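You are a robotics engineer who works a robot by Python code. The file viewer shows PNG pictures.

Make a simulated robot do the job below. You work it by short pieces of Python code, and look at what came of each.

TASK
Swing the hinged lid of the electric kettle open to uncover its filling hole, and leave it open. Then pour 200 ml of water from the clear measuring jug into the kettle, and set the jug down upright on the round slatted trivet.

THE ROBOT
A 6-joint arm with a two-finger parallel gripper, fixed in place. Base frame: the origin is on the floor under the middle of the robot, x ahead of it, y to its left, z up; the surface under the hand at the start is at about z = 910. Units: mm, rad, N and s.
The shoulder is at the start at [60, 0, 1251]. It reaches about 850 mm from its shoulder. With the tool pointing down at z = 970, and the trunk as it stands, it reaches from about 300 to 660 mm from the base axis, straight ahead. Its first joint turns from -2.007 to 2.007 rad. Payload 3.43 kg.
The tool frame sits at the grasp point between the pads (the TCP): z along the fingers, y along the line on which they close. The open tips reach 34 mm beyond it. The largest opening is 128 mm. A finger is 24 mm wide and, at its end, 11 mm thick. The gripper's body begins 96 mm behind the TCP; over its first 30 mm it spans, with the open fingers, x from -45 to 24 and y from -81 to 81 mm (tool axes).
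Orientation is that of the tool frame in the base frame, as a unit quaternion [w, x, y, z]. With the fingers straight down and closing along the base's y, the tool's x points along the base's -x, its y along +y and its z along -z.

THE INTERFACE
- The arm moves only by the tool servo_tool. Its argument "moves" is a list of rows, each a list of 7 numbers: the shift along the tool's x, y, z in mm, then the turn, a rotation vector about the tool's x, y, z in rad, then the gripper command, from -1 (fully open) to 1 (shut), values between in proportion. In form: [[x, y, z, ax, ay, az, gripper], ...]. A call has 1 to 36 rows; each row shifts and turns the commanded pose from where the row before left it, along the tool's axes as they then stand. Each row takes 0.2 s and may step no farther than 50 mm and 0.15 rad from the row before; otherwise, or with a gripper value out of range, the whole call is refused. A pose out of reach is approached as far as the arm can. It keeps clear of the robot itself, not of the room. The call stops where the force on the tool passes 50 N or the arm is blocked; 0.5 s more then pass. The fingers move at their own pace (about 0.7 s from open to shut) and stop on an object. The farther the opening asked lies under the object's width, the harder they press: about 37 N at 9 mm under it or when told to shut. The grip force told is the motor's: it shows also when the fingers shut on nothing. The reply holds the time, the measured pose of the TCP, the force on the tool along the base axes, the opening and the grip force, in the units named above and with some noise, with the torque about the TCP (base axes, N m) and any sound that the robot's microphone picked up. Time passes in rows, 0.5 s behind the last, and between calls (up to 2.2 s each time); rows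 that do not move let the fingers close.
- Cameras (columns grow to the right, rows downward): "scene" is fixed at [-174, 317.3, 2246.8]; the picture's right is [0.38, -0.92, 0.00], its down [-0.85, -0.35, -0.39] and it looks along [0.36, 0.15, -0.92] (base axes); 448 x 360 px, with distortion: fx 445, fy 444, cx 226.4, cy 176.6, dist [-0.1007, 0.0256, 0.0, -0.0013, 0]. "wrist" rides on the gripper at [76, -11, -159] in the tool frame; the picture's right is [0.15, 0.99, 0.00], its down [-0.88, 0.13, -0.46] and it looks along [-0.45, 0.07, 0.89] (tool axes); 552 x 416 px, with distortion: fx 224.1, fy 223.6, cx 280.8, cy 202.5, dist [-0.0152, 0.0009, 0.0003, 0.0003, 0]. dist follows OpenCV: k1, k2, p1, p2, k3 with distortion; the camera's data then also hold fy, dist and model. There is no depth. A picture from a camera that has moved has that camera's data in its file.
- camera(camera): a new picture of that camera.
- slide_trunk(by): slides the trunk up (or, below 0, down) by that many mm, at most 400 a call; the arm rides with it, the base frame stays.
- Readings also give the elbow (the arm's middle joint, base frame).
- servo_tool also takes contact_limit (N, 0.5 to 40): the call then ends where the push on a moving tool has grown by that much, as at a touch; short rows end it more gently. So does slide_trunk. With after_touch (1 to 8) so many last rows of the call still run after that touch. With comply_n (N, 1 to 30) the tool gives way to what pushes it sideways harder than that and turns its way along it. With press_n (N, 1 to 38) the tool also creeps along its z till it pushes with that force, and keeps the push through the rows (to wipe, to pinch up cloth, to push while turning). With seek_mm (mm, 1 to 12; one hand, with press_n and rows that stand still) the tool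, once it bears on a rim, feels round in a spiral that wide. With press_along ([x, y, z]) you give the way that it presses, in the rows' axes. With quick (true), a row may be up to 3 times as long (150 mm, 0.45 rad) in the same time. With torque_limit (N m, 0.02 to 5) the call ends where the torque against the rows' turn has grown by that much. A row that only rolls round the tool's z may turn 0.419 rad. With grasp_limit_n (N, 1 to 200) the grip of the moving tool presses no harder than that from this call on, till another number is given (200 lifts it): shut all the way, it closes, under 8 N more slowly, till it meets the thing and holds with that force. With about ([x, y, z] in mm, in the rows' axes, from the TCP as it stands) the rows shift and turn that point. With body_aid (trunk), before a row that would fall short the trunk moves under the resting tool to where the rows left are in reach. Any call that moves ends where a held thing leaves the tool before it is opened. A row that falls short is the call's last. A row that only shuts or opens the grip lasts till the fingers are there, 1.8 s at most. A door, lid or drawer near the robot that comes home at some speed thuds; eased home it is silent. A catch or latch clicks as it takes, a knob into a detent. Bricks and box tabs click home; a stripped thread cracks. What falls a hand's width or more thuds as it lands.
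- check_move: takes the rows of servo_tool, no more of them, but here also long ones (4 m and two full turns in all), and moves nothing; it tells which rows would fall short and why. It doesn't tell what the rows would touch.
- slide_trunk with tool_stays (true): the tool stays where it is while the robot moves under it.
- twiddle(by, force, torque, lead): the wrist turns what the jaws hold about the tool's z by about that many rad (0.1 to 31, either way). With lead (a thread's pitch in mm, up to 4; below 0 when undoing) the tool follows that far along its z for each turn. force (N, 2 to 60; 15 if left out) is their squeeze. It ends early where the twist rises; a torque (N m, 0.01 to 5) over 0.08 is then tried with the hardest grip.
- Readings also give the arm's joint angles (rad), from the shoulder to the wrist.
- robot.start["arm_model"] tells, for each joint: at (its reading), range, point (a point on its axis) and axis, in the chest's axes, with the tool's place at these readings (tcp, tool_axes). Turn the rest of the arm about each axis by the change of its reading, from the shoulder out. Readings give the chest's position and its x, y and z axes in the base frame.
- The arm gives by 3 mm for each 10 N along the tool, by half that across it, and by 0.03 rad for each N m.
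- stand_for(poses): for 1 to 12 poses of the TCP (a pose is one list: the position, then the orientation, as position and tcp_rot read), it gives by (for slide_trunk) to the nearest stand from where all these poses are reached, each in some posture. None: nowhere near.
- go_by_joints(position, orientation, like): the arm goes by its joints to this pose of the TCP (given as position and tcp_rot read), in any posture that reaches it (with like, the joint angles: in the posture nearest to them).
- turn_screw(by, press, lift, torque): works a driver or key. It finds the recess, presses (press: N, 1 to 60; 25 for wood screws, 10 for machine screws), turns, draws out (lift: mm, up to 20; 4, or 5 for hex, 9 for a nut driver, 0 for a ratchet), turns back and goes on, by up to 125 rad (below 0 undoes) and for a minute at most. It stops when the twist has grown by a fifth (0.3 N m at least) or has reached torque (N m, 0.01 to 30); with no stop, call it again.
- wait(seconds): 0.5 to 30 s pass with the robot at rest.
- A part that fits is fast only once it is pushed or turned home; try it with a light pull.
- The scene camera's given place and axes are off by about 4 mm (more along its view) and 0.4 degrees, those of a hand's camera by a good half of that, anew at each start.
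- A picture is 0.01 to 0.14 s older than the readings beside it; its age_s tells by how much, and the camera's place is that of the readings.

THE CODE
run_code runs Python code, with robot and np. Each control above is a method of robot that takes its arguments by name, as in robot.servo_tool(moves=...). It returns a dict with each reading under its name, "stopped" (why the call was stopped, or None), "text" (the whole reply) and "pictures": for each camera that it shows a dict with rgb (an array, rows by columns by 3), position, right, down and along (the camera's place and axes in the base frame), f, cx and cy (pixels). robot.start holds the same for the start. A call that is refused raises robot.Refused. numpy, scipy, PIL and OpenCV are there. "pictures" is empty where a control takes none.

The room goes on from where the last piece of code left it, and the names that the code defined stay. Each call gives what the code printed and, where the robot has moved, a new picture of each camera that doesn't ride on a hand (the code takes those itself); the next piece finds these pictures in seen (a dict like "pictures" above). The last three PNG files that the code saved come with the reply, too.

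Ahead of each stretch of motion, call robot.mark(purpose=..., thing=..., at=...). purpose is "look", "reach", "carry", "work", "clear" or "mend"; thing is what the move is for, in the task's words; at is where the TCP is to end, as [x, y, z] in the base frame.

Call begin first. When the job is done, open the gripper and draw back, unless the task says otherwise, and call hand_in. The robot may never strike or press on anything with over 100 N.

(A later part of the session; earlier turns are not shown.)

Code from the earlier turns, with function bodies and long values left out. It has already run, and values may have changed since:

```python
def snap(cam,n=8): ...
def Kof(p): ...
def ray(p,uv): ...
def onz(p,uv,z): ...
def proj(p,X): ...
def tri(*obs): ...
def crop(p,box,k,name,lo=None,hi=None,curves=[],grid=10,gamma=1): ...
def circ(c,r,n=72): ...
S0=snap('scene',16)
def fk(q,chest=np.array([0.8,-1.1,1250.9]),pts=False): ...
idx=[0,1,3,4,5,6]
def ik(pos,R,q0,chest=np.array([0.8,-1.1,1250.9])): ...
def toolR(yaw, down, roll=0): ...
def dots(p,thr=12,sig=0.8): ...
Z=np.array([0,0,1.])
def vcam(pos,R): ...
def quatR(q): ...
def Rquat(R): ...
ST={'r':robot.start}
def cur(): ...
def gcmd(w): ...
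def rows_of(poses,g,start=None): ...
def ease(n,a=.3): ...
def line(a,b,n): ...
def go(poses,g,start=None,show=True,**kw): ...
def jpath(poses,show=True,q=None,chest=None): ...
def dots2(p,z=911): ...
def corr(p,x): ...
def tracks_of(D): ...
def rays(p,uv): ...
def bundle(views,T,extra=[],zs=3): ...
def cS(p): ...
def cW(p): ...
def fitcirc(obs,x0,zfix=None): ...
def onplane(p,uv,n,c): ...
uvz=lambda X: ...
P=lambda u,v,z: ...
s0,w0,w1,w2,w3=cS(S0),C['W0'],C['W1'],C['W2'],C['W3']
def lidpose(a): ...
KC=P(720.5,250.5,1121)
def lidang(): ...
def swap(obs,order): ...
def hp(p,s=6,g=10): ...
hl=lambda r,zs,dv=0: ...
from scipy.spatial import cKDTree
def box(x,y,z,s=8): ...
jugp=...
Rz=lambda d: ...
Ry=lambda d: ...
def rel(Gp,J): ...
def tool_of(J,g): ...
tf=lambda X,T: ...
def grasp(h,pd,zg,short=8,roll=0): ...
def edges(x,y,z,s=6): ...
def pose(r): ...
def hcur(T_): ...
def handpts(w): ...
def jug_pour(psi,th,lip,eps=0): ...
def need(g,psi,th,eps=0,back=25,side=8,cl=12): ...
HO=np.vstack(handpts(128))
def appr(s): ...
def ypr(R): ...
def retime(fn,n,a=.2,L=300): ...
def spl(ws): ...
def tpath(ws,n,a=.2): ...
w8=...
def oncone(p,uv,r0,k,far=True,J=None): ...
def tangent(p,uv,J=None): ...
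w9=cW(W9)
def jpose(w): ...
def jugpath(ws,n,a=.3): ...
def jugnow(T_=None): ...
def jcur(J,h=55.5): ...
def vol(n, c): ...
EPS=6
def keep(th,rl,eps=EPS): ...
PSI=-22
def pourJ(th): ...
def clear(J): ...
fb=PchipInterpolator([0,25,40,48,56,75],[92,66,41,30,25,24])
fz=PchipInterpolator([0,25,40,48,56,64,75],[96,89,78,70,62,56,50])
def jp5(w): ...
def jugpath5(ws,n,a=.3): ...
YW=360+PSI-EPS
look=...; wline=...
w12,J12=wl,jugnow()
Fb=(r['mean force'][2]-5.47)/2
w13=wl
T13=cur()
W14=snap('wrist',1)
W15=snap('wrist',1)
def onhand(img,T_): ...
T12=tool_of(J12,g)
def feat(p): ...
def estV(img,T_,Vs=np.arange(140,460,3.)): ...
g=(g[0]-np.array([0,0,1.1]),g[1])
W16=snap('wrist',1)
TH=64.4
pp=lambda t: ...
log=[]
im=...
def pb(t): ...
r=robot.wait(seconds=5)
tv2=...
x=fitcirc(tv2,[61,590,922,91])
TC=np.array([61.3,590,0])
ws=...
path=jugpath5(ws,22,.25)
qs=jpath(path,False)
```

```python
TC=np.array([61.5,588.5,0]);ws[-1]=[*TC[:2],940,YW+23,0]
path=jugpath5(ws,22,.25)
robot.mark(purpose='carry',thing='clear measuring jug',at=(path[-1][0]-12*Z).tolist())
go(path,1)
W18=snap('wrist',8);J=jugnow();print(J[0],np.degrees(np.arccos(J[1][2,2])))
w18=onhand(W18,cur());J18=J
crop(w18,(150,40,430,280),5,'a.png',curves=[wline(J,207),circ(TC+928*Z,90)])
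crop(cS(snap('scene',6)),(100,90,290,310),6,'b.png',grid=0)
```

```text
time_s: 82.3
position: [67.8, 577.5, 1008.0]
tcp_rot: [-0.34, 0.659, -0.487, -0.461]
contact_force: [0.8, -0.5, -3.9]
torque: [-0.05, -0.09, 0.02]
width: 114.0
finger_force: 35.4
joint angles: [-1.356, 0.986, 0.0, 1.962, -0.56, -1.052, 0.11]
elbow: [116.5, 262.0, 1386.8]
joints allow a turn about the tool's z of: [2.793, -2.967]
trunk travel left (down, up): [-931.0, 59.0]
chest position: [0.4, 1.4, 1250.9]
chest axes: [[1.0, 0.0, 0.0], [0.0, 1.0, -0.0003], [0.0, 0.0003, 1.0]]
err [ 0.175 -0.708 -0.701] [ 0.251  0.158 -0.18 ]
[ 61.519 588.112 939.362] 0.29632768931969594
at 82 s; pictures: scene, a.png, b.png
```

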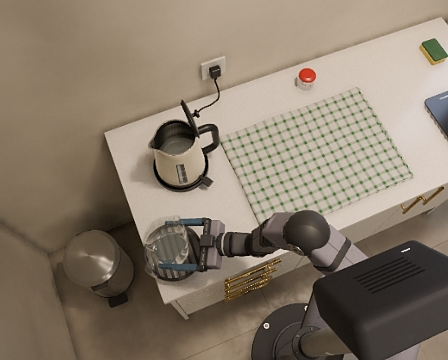

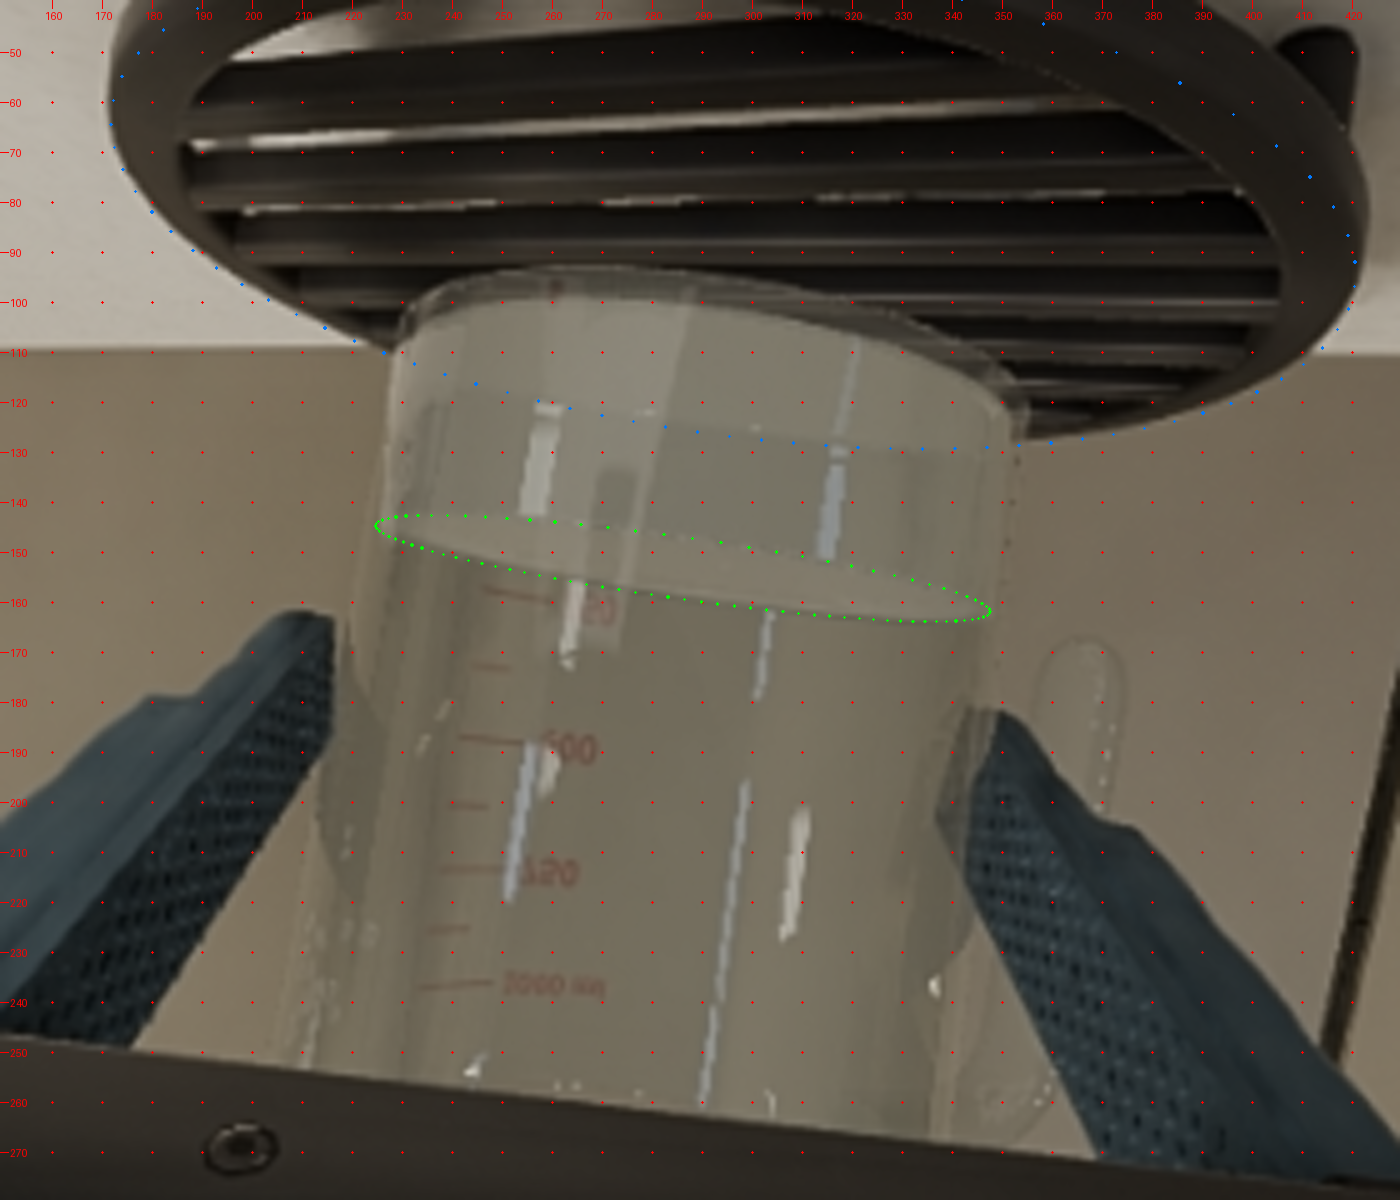

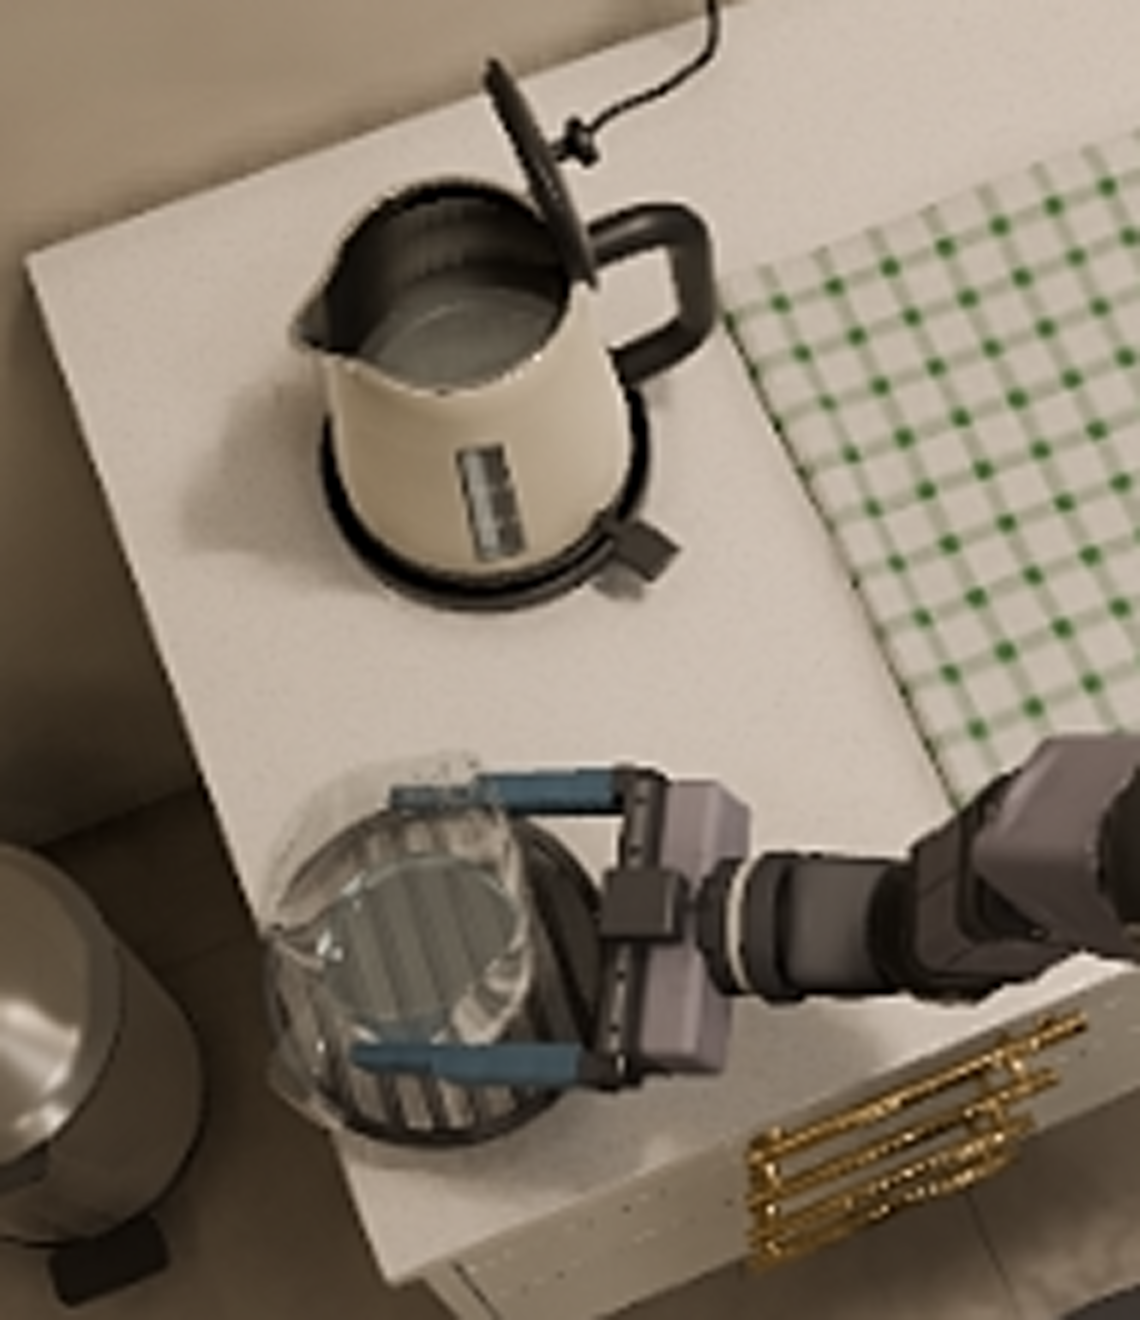

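```python
print('250 mark',oncone(w18,(252,158.6),50,.069,True,J18),'500',oncone(w18,(247,187.4),50,.069,True,J18),[round(vol(Z,h)) for h in (31,32,37)])
p,R=cur()
robot.mark(purpose='carry',thing='clear measuring jug',at=(p-12*Z).tolist())
go([(p-d*Z,R) for d in [2,4.5,7,9,10.5,11.7,12.9,14.1,15.3,16.5,17.7,19]],1,contact_limit=3.5)
print(jugnow()[0])
r=robot.wait(seconds=.5);ST['r']=r;print(r['mean force'])
crop(onhand(snap('wrist',4),cur()),(150,40,430,280),5,'a.png',curves=[circ(TC+928*Z,90)],gamma=.8)
```

```text
250 mark [76.146 36.515] 500 [75.756 66.39 ] [200, 207, 247]
time_s: 84.4
position: [68.1, 576.0, 997.4]
tcp_rot: [-0.341, 0.659, -0.486, -0.461]
contact_force: [-0.4, 0.1, -2.3]
torque: [0.03, -0.06, -0.02]
width: 114.0
finger_force: 35.4
joint angles: [-1.353, 1.025, 0.0, 1.941, -0.557, -1.072, 0.098]
elbow: [116.3, 265.2, 1374.3]
joints allow a turn about the tool's z of: [2.793, -2.967]
trunk travel left (down, up): [-931.0, 59.0]
chest position: [0.4, 1.3, 1250.9]
chest axes: [[1.0, 0.0, 0.0], [0.0, 1.0, -0.0002], [0.0, 0.0002, 1.0]]
stopped in row 8: the force on the tool changed by as much as was asked; the commanded pose now lies on the row's line, as far along as the tool got
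err [ 0.3 -1.5  8.4] [ 0.128 -0.095  0.023]
[ 61.928 586.763 928.775]
[0.2, -0.16, -3.42]
at 85 s; pictures: scene, a.png
```

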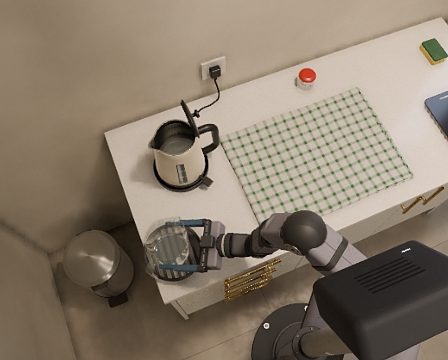

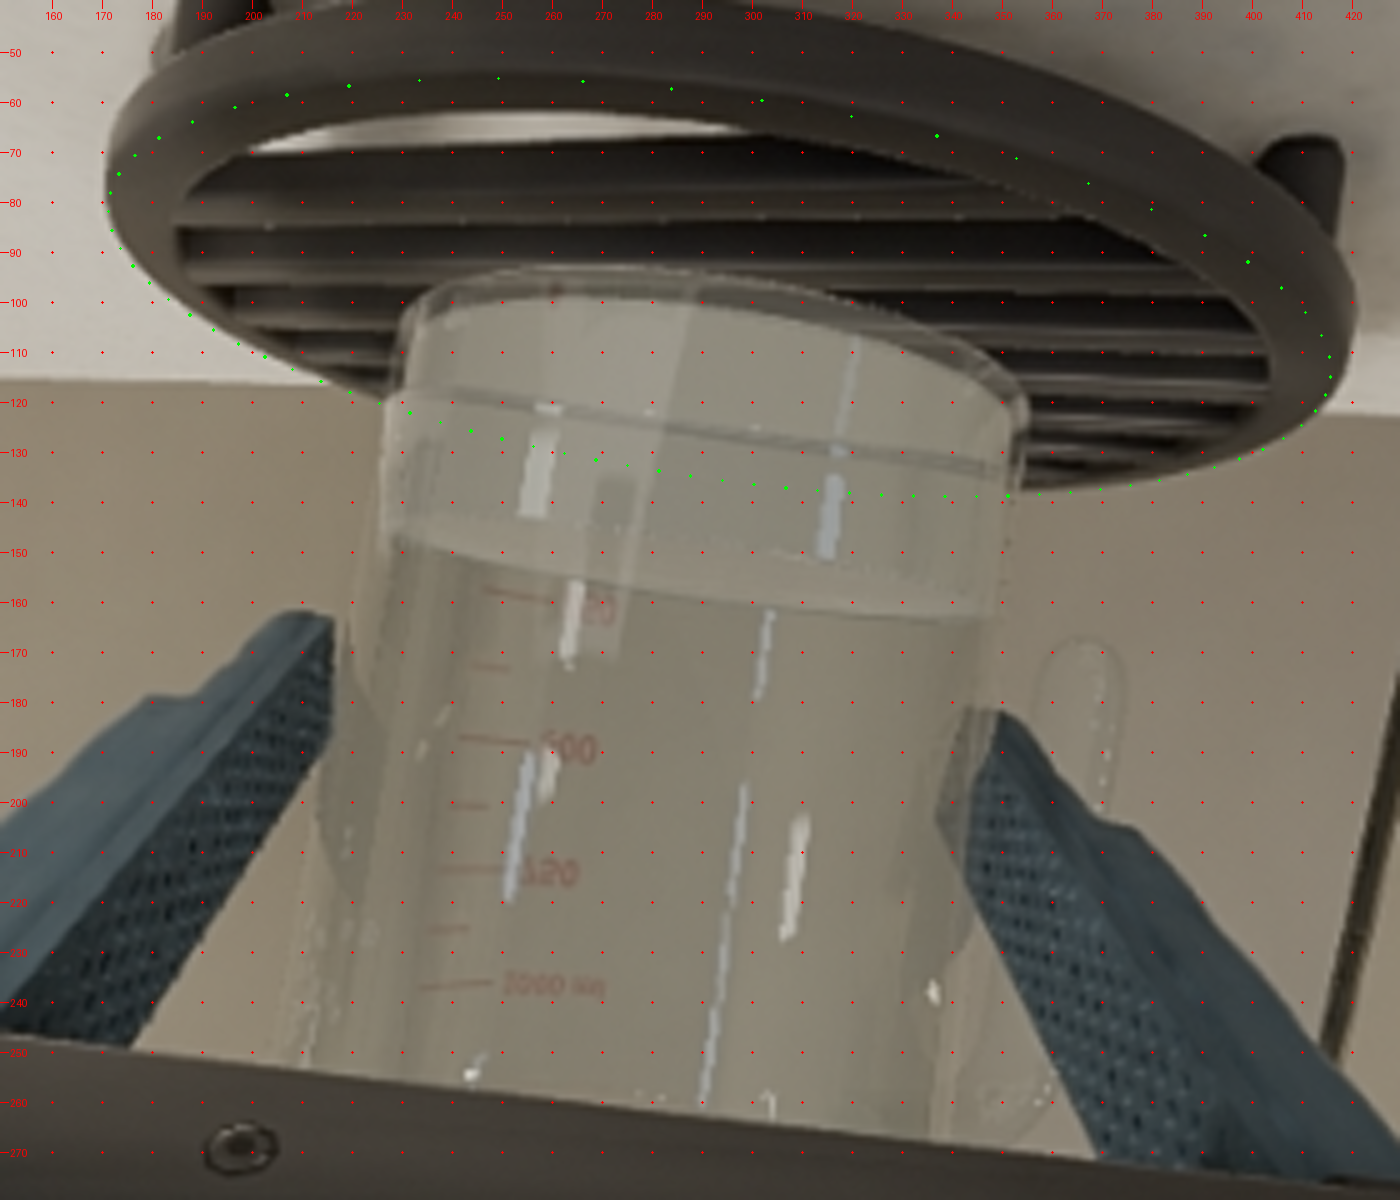

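```python
p,R=cur()
robot.mark(purpose='carry',thing='clear measuring jug',at=(p-1.2*Z).tolist())
r=go([(p-1.2*Z,R)],1,show=False);print(r['position'],r['contact_force'])
if r['contact_force'][2]>-2.2:
    robot.mark(purpose='clear',thing='clear measuring jug',at=cur()[0].tolist())
    r=robot.servo_tool(moves=[[0]*6+[gcmd(116)],[0]*6+[-1]]);ST['r']=r;print(r['text'])
crop(onhand(snap('wrist',4),cur()),(150,40,430,280),5,'a.png',gamma=.8)
JF=jugnow();jT=cKDTree(tf(jugp,JF));p,R=cur();a=ypr(R)
ws=[[*p,*a],[*(p-40*R[:,2]),*a],[*(p-78*R[:,2]+3*Z),*a],[*(p-120*R[:,2]+75*Z),a[0],a[1]+6,a[2]]]
path=tpath(ws,11,.35);_=jpath(path);print([round(jT.query(tf(HO,T_))[0].min(),1) for T_ in path]);print(robot.check_move(moves=rows_of(path,-1))['text'])
```

```text
[68.0, 576.4, 997.4] [0.0, -0.2, 0.1]
time_s: 86.5
position: [68.4, 577.5, 995.2]
tcp_rot: [-0.339, 0.661, -0.487, -0.458]
contact_force: [0.0, -0.5, 1.1]
mean force: [0.19, 0.07, 0.31]
torque: [-0.02, -0.01, 0.02]
width: 128.2
finger_force: 0.0
joint angles: [-1.354, 1.026, 0.0, 1.936, -0.557, -1.061, 0.099]
elbow: [116.6, 264.9, 1373.4]
joints allow a turn about the tool's z of: [2.793, -2.967]
trunk travel left (down, up): [-931.0, 59.0]
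chest position: [-0.2, 0.6, 1251.3]
chest axes: [[1.0, 0.0, 0.0], [0.0, 1.0, 0.0], [0.0, 0.0, 1.0]]
[ 69. 576. 996.] [-1.35  1.02  1.94 -0.56 -1.06  0.1 ] 0.0 wr [ 138.  351. 1083.] el [ 119.  266. 1376.]
[ 71. 568. 998.] [-1.34  1.01  1.97 -0.57 -1.08  0.09] 0.0 wr [ 140.  344. 1086.] el [ 122.  263. 1380.]
[  76.  552. 1005.] [-1.31  0.97  2.04 -0.58 -1.11  0.07] 0.0 wr [ 146.  327. 1093.] el [ 127.  257. 1389.]
[  83.  530. 1014.] [-1.28  0.93  2.13 -0.61 -1.15  0.05] 0.0 wr [ 152.  305. 1102.] el [ 135.  248. 1401.]
[  90.  508. 1025.] [-1.23  0.88  2.22 -0.65 -1.18  0.03] 0.0 wr [ 159.  283. 1113.] el [ 143.  237. 1414.]
[  95.  492. 1044.] [-1.2   0.79  2.3  -0.68 -1.16  0.03] 0.0 wr [ 164.  268. 1134.] el [ 145.  220. 1435.]
[  98.  480. 1065.] [-1.18  0.68  2.36 -0.72 -1.1   0.07] 0.0 wr [ 167.  259. 1161.] el [ 142.  199. 1460.]
[ 100.  473. 1087.] [-1.17  0.57  2.4  -0.76 -1.02  0.13] 0.0 wr [ 168.  255. 1190.] el [ 134.  175. 1483.]
[ 101.  471. 1103.] [-1.17  0.48  2.41 -0.8  -0.94  0.19] 0.0 wr [ 168.  255. 1212.] el [ 126.  156. 1498.]
[ 101.  470. 1111.] [-1.17  0.45  2.42 -0.82 -0.91  0.22] 0.0 wr [ 168.  255. 1223.] el [ 122.  147. 1504.]
[ 101.  470. 1112.] [-1.17  0.44  2.42 -0.82 -0.9   0.23] 0.0 wr [ 168.  255. 1224.] el [ 121.  146. 1505.]
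[np.float64(5.9), np.float64(6.1), np.float64(6.0), np.float64(10.8), np.float64(21.4), np.float64(31.6), np.float64(39.4), np.float64(46.3), np.float64(53.9), np.float64(57.3), np.float64(57.8)]
every row is in reach
at 87 s; pictures: scene, a.png
```

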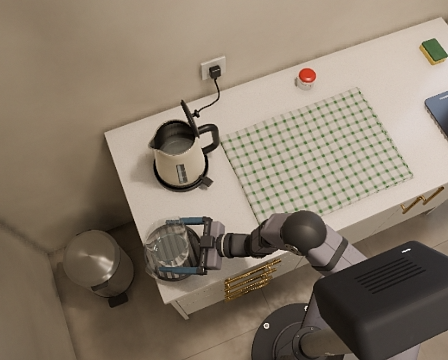

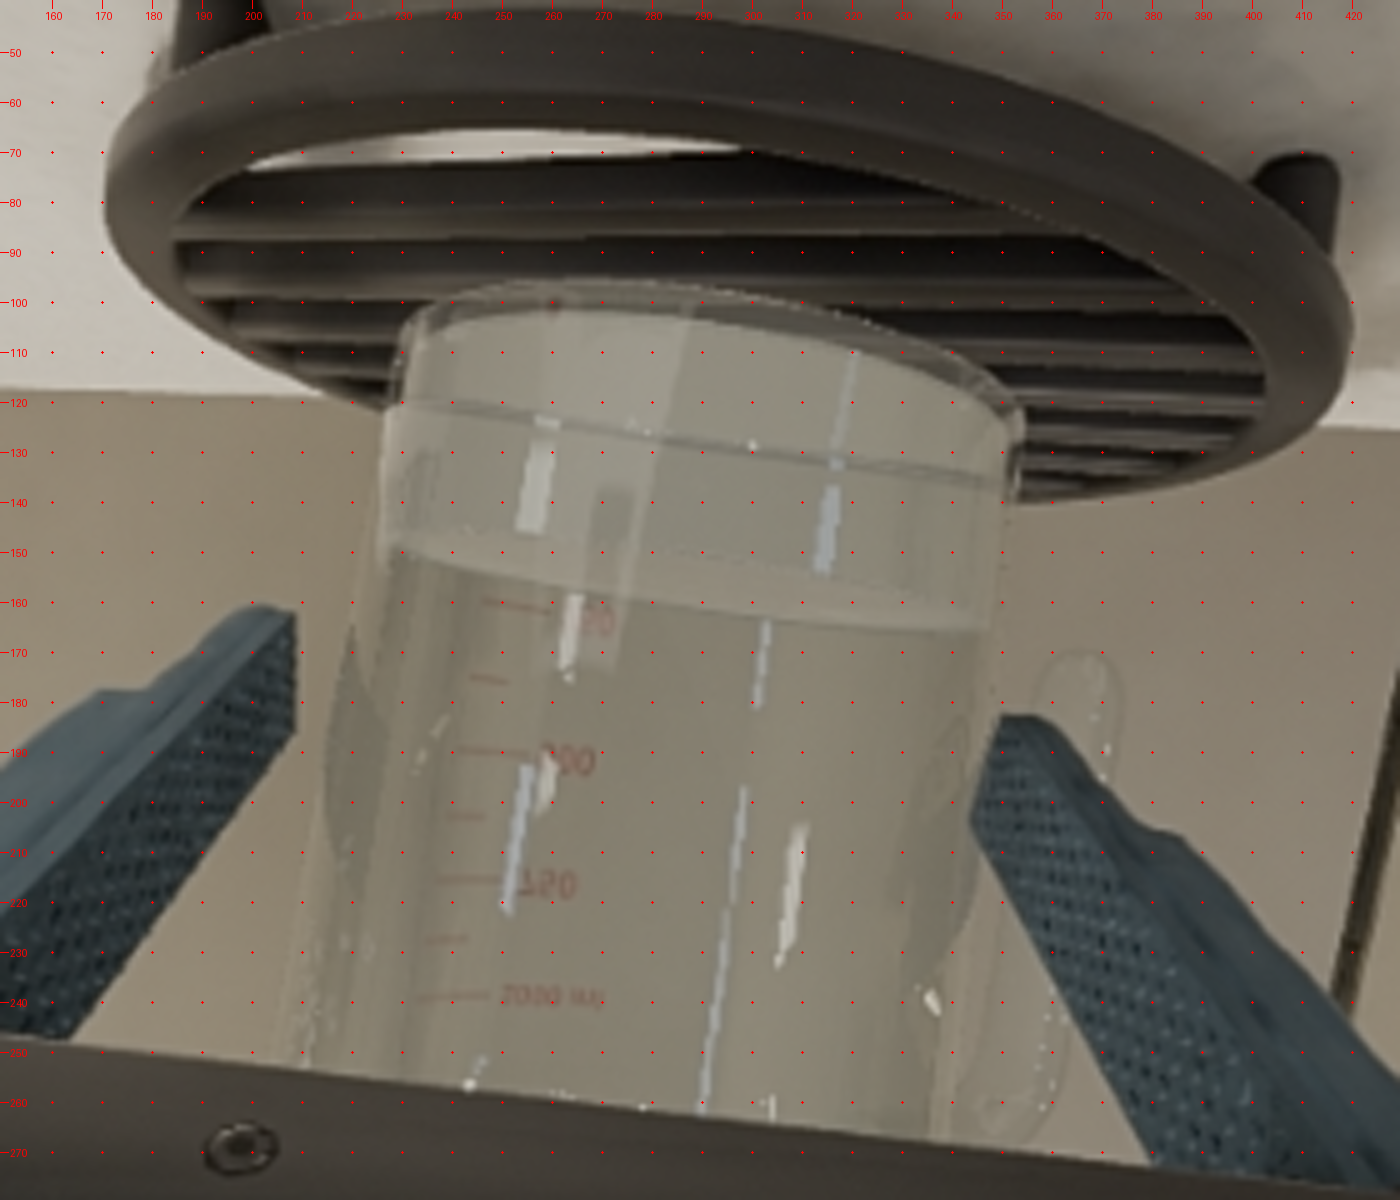

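```python
ws=[[*p,*a],[*(p-40*R[:,2]),*a],[*(p-80*R[:,2]+3*Z),*a],[135,455,1115,a[0],a[1]+12,a[2]]]
path=tpath(ws,13,.35);qs=jpath(path,False);cl=[round(float(jT.query(tf(HO,T_))[0].min()),1) for T_ in path];print(cl,qs[-1])
ck=robot.check_move(moves=rows_of(path,-1))['text'];print(ck)
if 'every row' in ck and min(cl)>5:
    robot.mark(purpose='clear',thing='clear measuring jug',at=path[-1][0].tolist())
    go(path,-1)
wf=cW(snap('wrist',8));sf=cS(snap('scene',12))
crop(wf,(0,0,552,300),3,'a.png',grid=0)
crop(sf,(0,0,448,360),4,'b.png',grid=0)
d=dict(sf);k=np.median(sf['rgb']/np.maximum(S0['rgb'],1),(0,1));d['rgb']=128+6*(sf['rgb']/k-S0['rgb']);crop(d,(40,70,300,320),5,'c.png',grid=0)
```

```text
[5.9, 6.0, 5.9, 8.5, 17.7, 27.8, 36.9, 44.9, 51.9, 59.7, 65.2, 67.7, 68.1] [-1.071  0.365  0.     2.383 -1.06  -0.765  0.405]
every row is in reach
time_s: 89.4
position: [136.5, 454.0, 1113.6]
tcp_rot: [-0.289, 0.705, -0.519, -0.389]
contact_force: [0.0, 0.7, -0.9]
torque: [0.0, 0.0, 0.01]
width: 128.2
finger_force: 0.1
joint angles: [-1.066, 0.372, 0.0, 2.384, -1.059, -0.775, 0.394]
elbow: [126.3, 124.5, 1512.7]
joints allow a turn about the tool's z of: [2.618, -3.316]
trunk travel left (down, up): [-931.0, 59.0]
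chest position: [-0.4, 0.5, 1251.3]
chest axes: [[1.0, 0.0, 0.0002], [0.0, 1.0, 0.0001], [-0.0002, -0.0001, 1.0]]
err [ 1.5 -1.  -1.4] [ 0.424  0.021 -0.014]
at 89 s; pictures: scene, a.png, b.png, c.png
```

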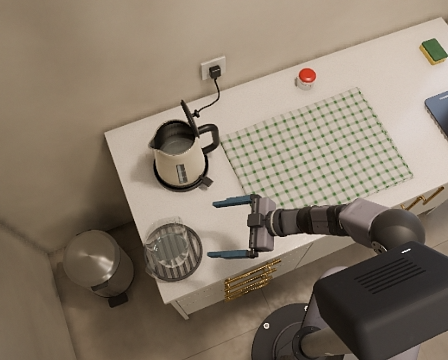

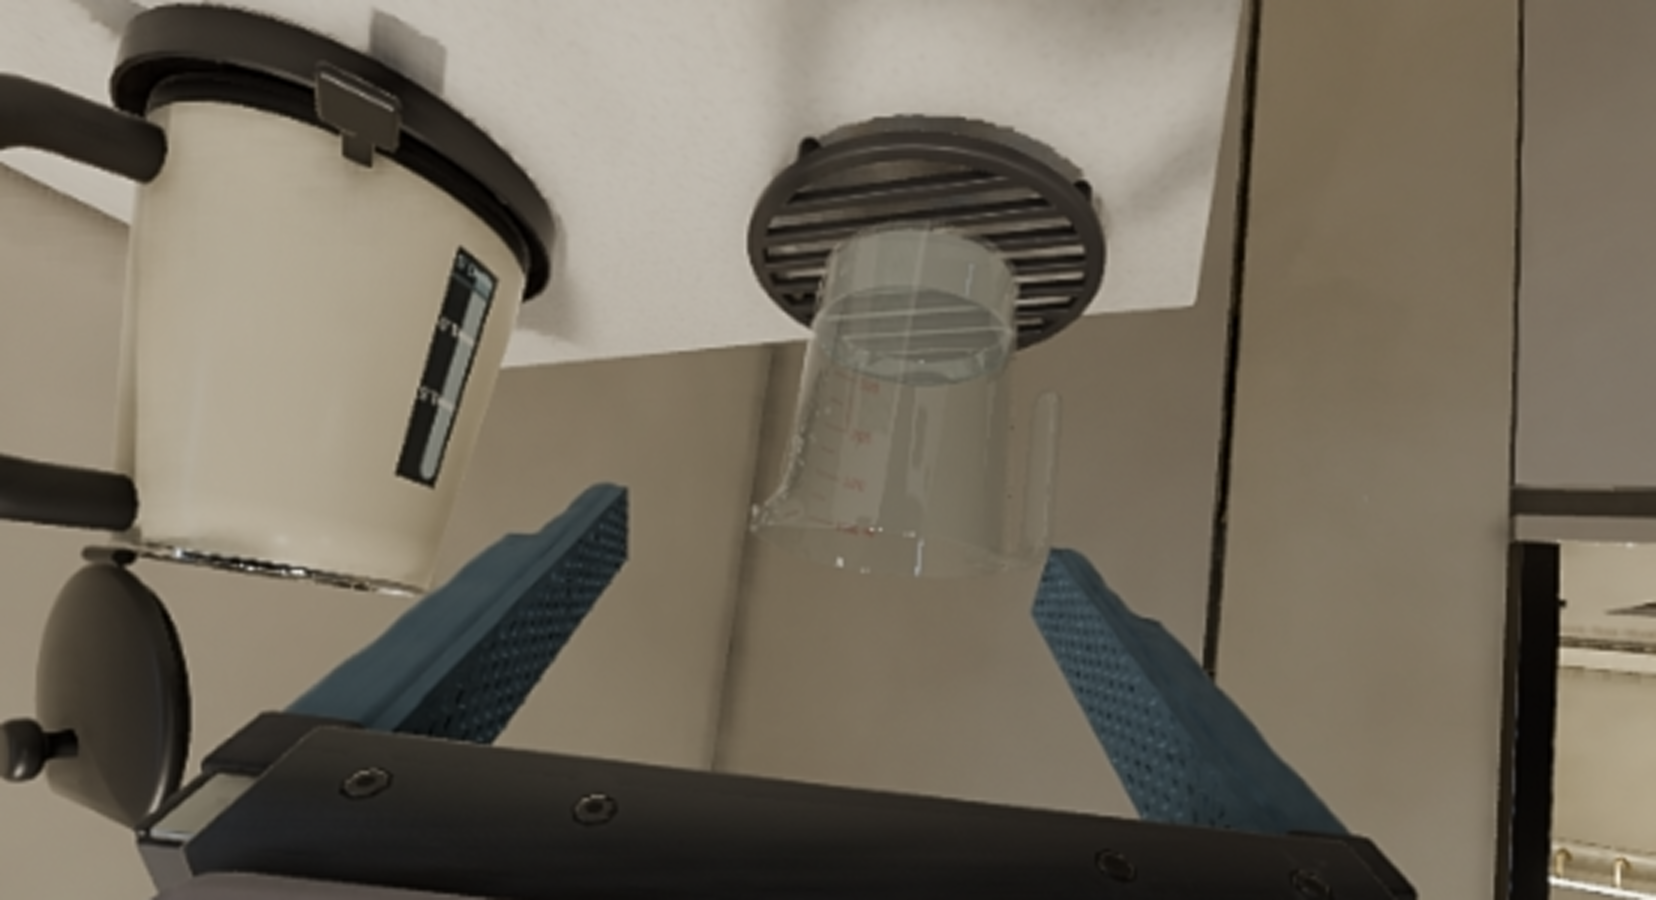

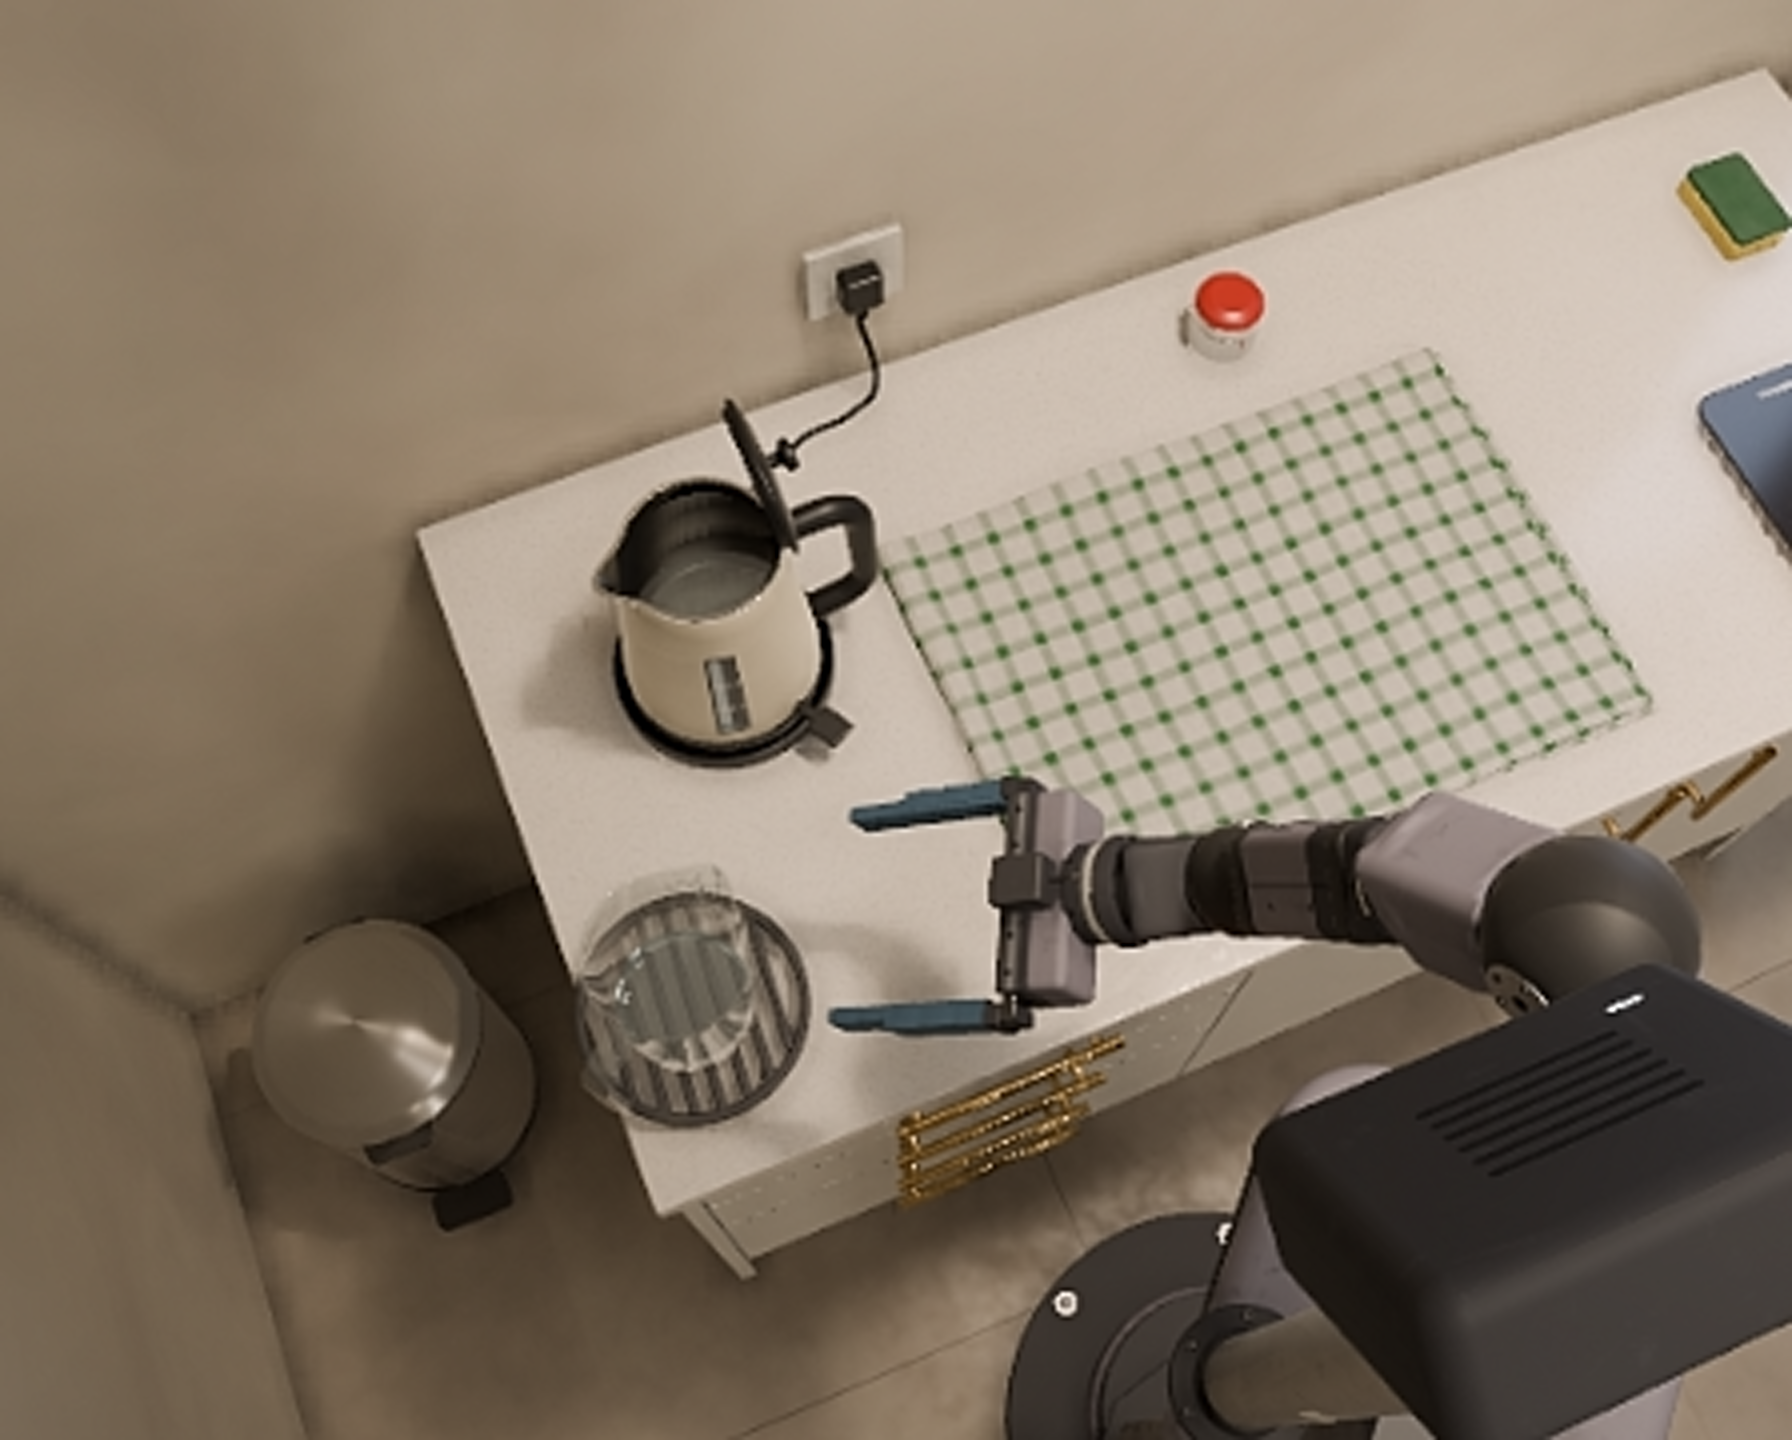

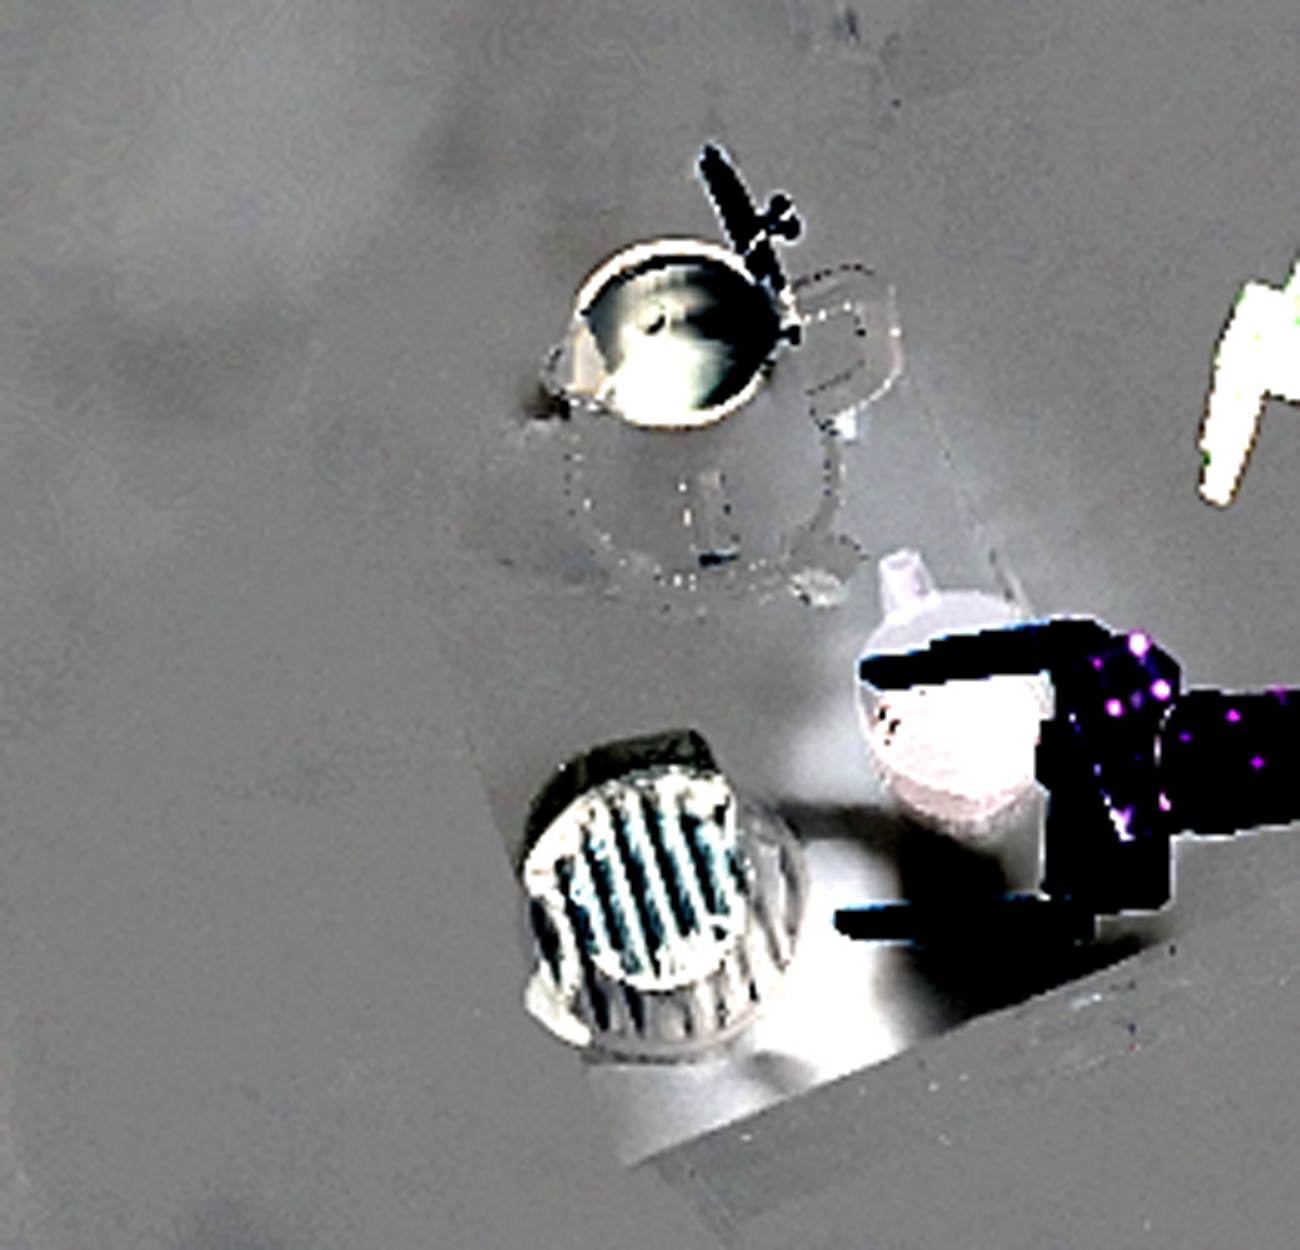

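Request:
hand_in()

```text
Handed in.
```

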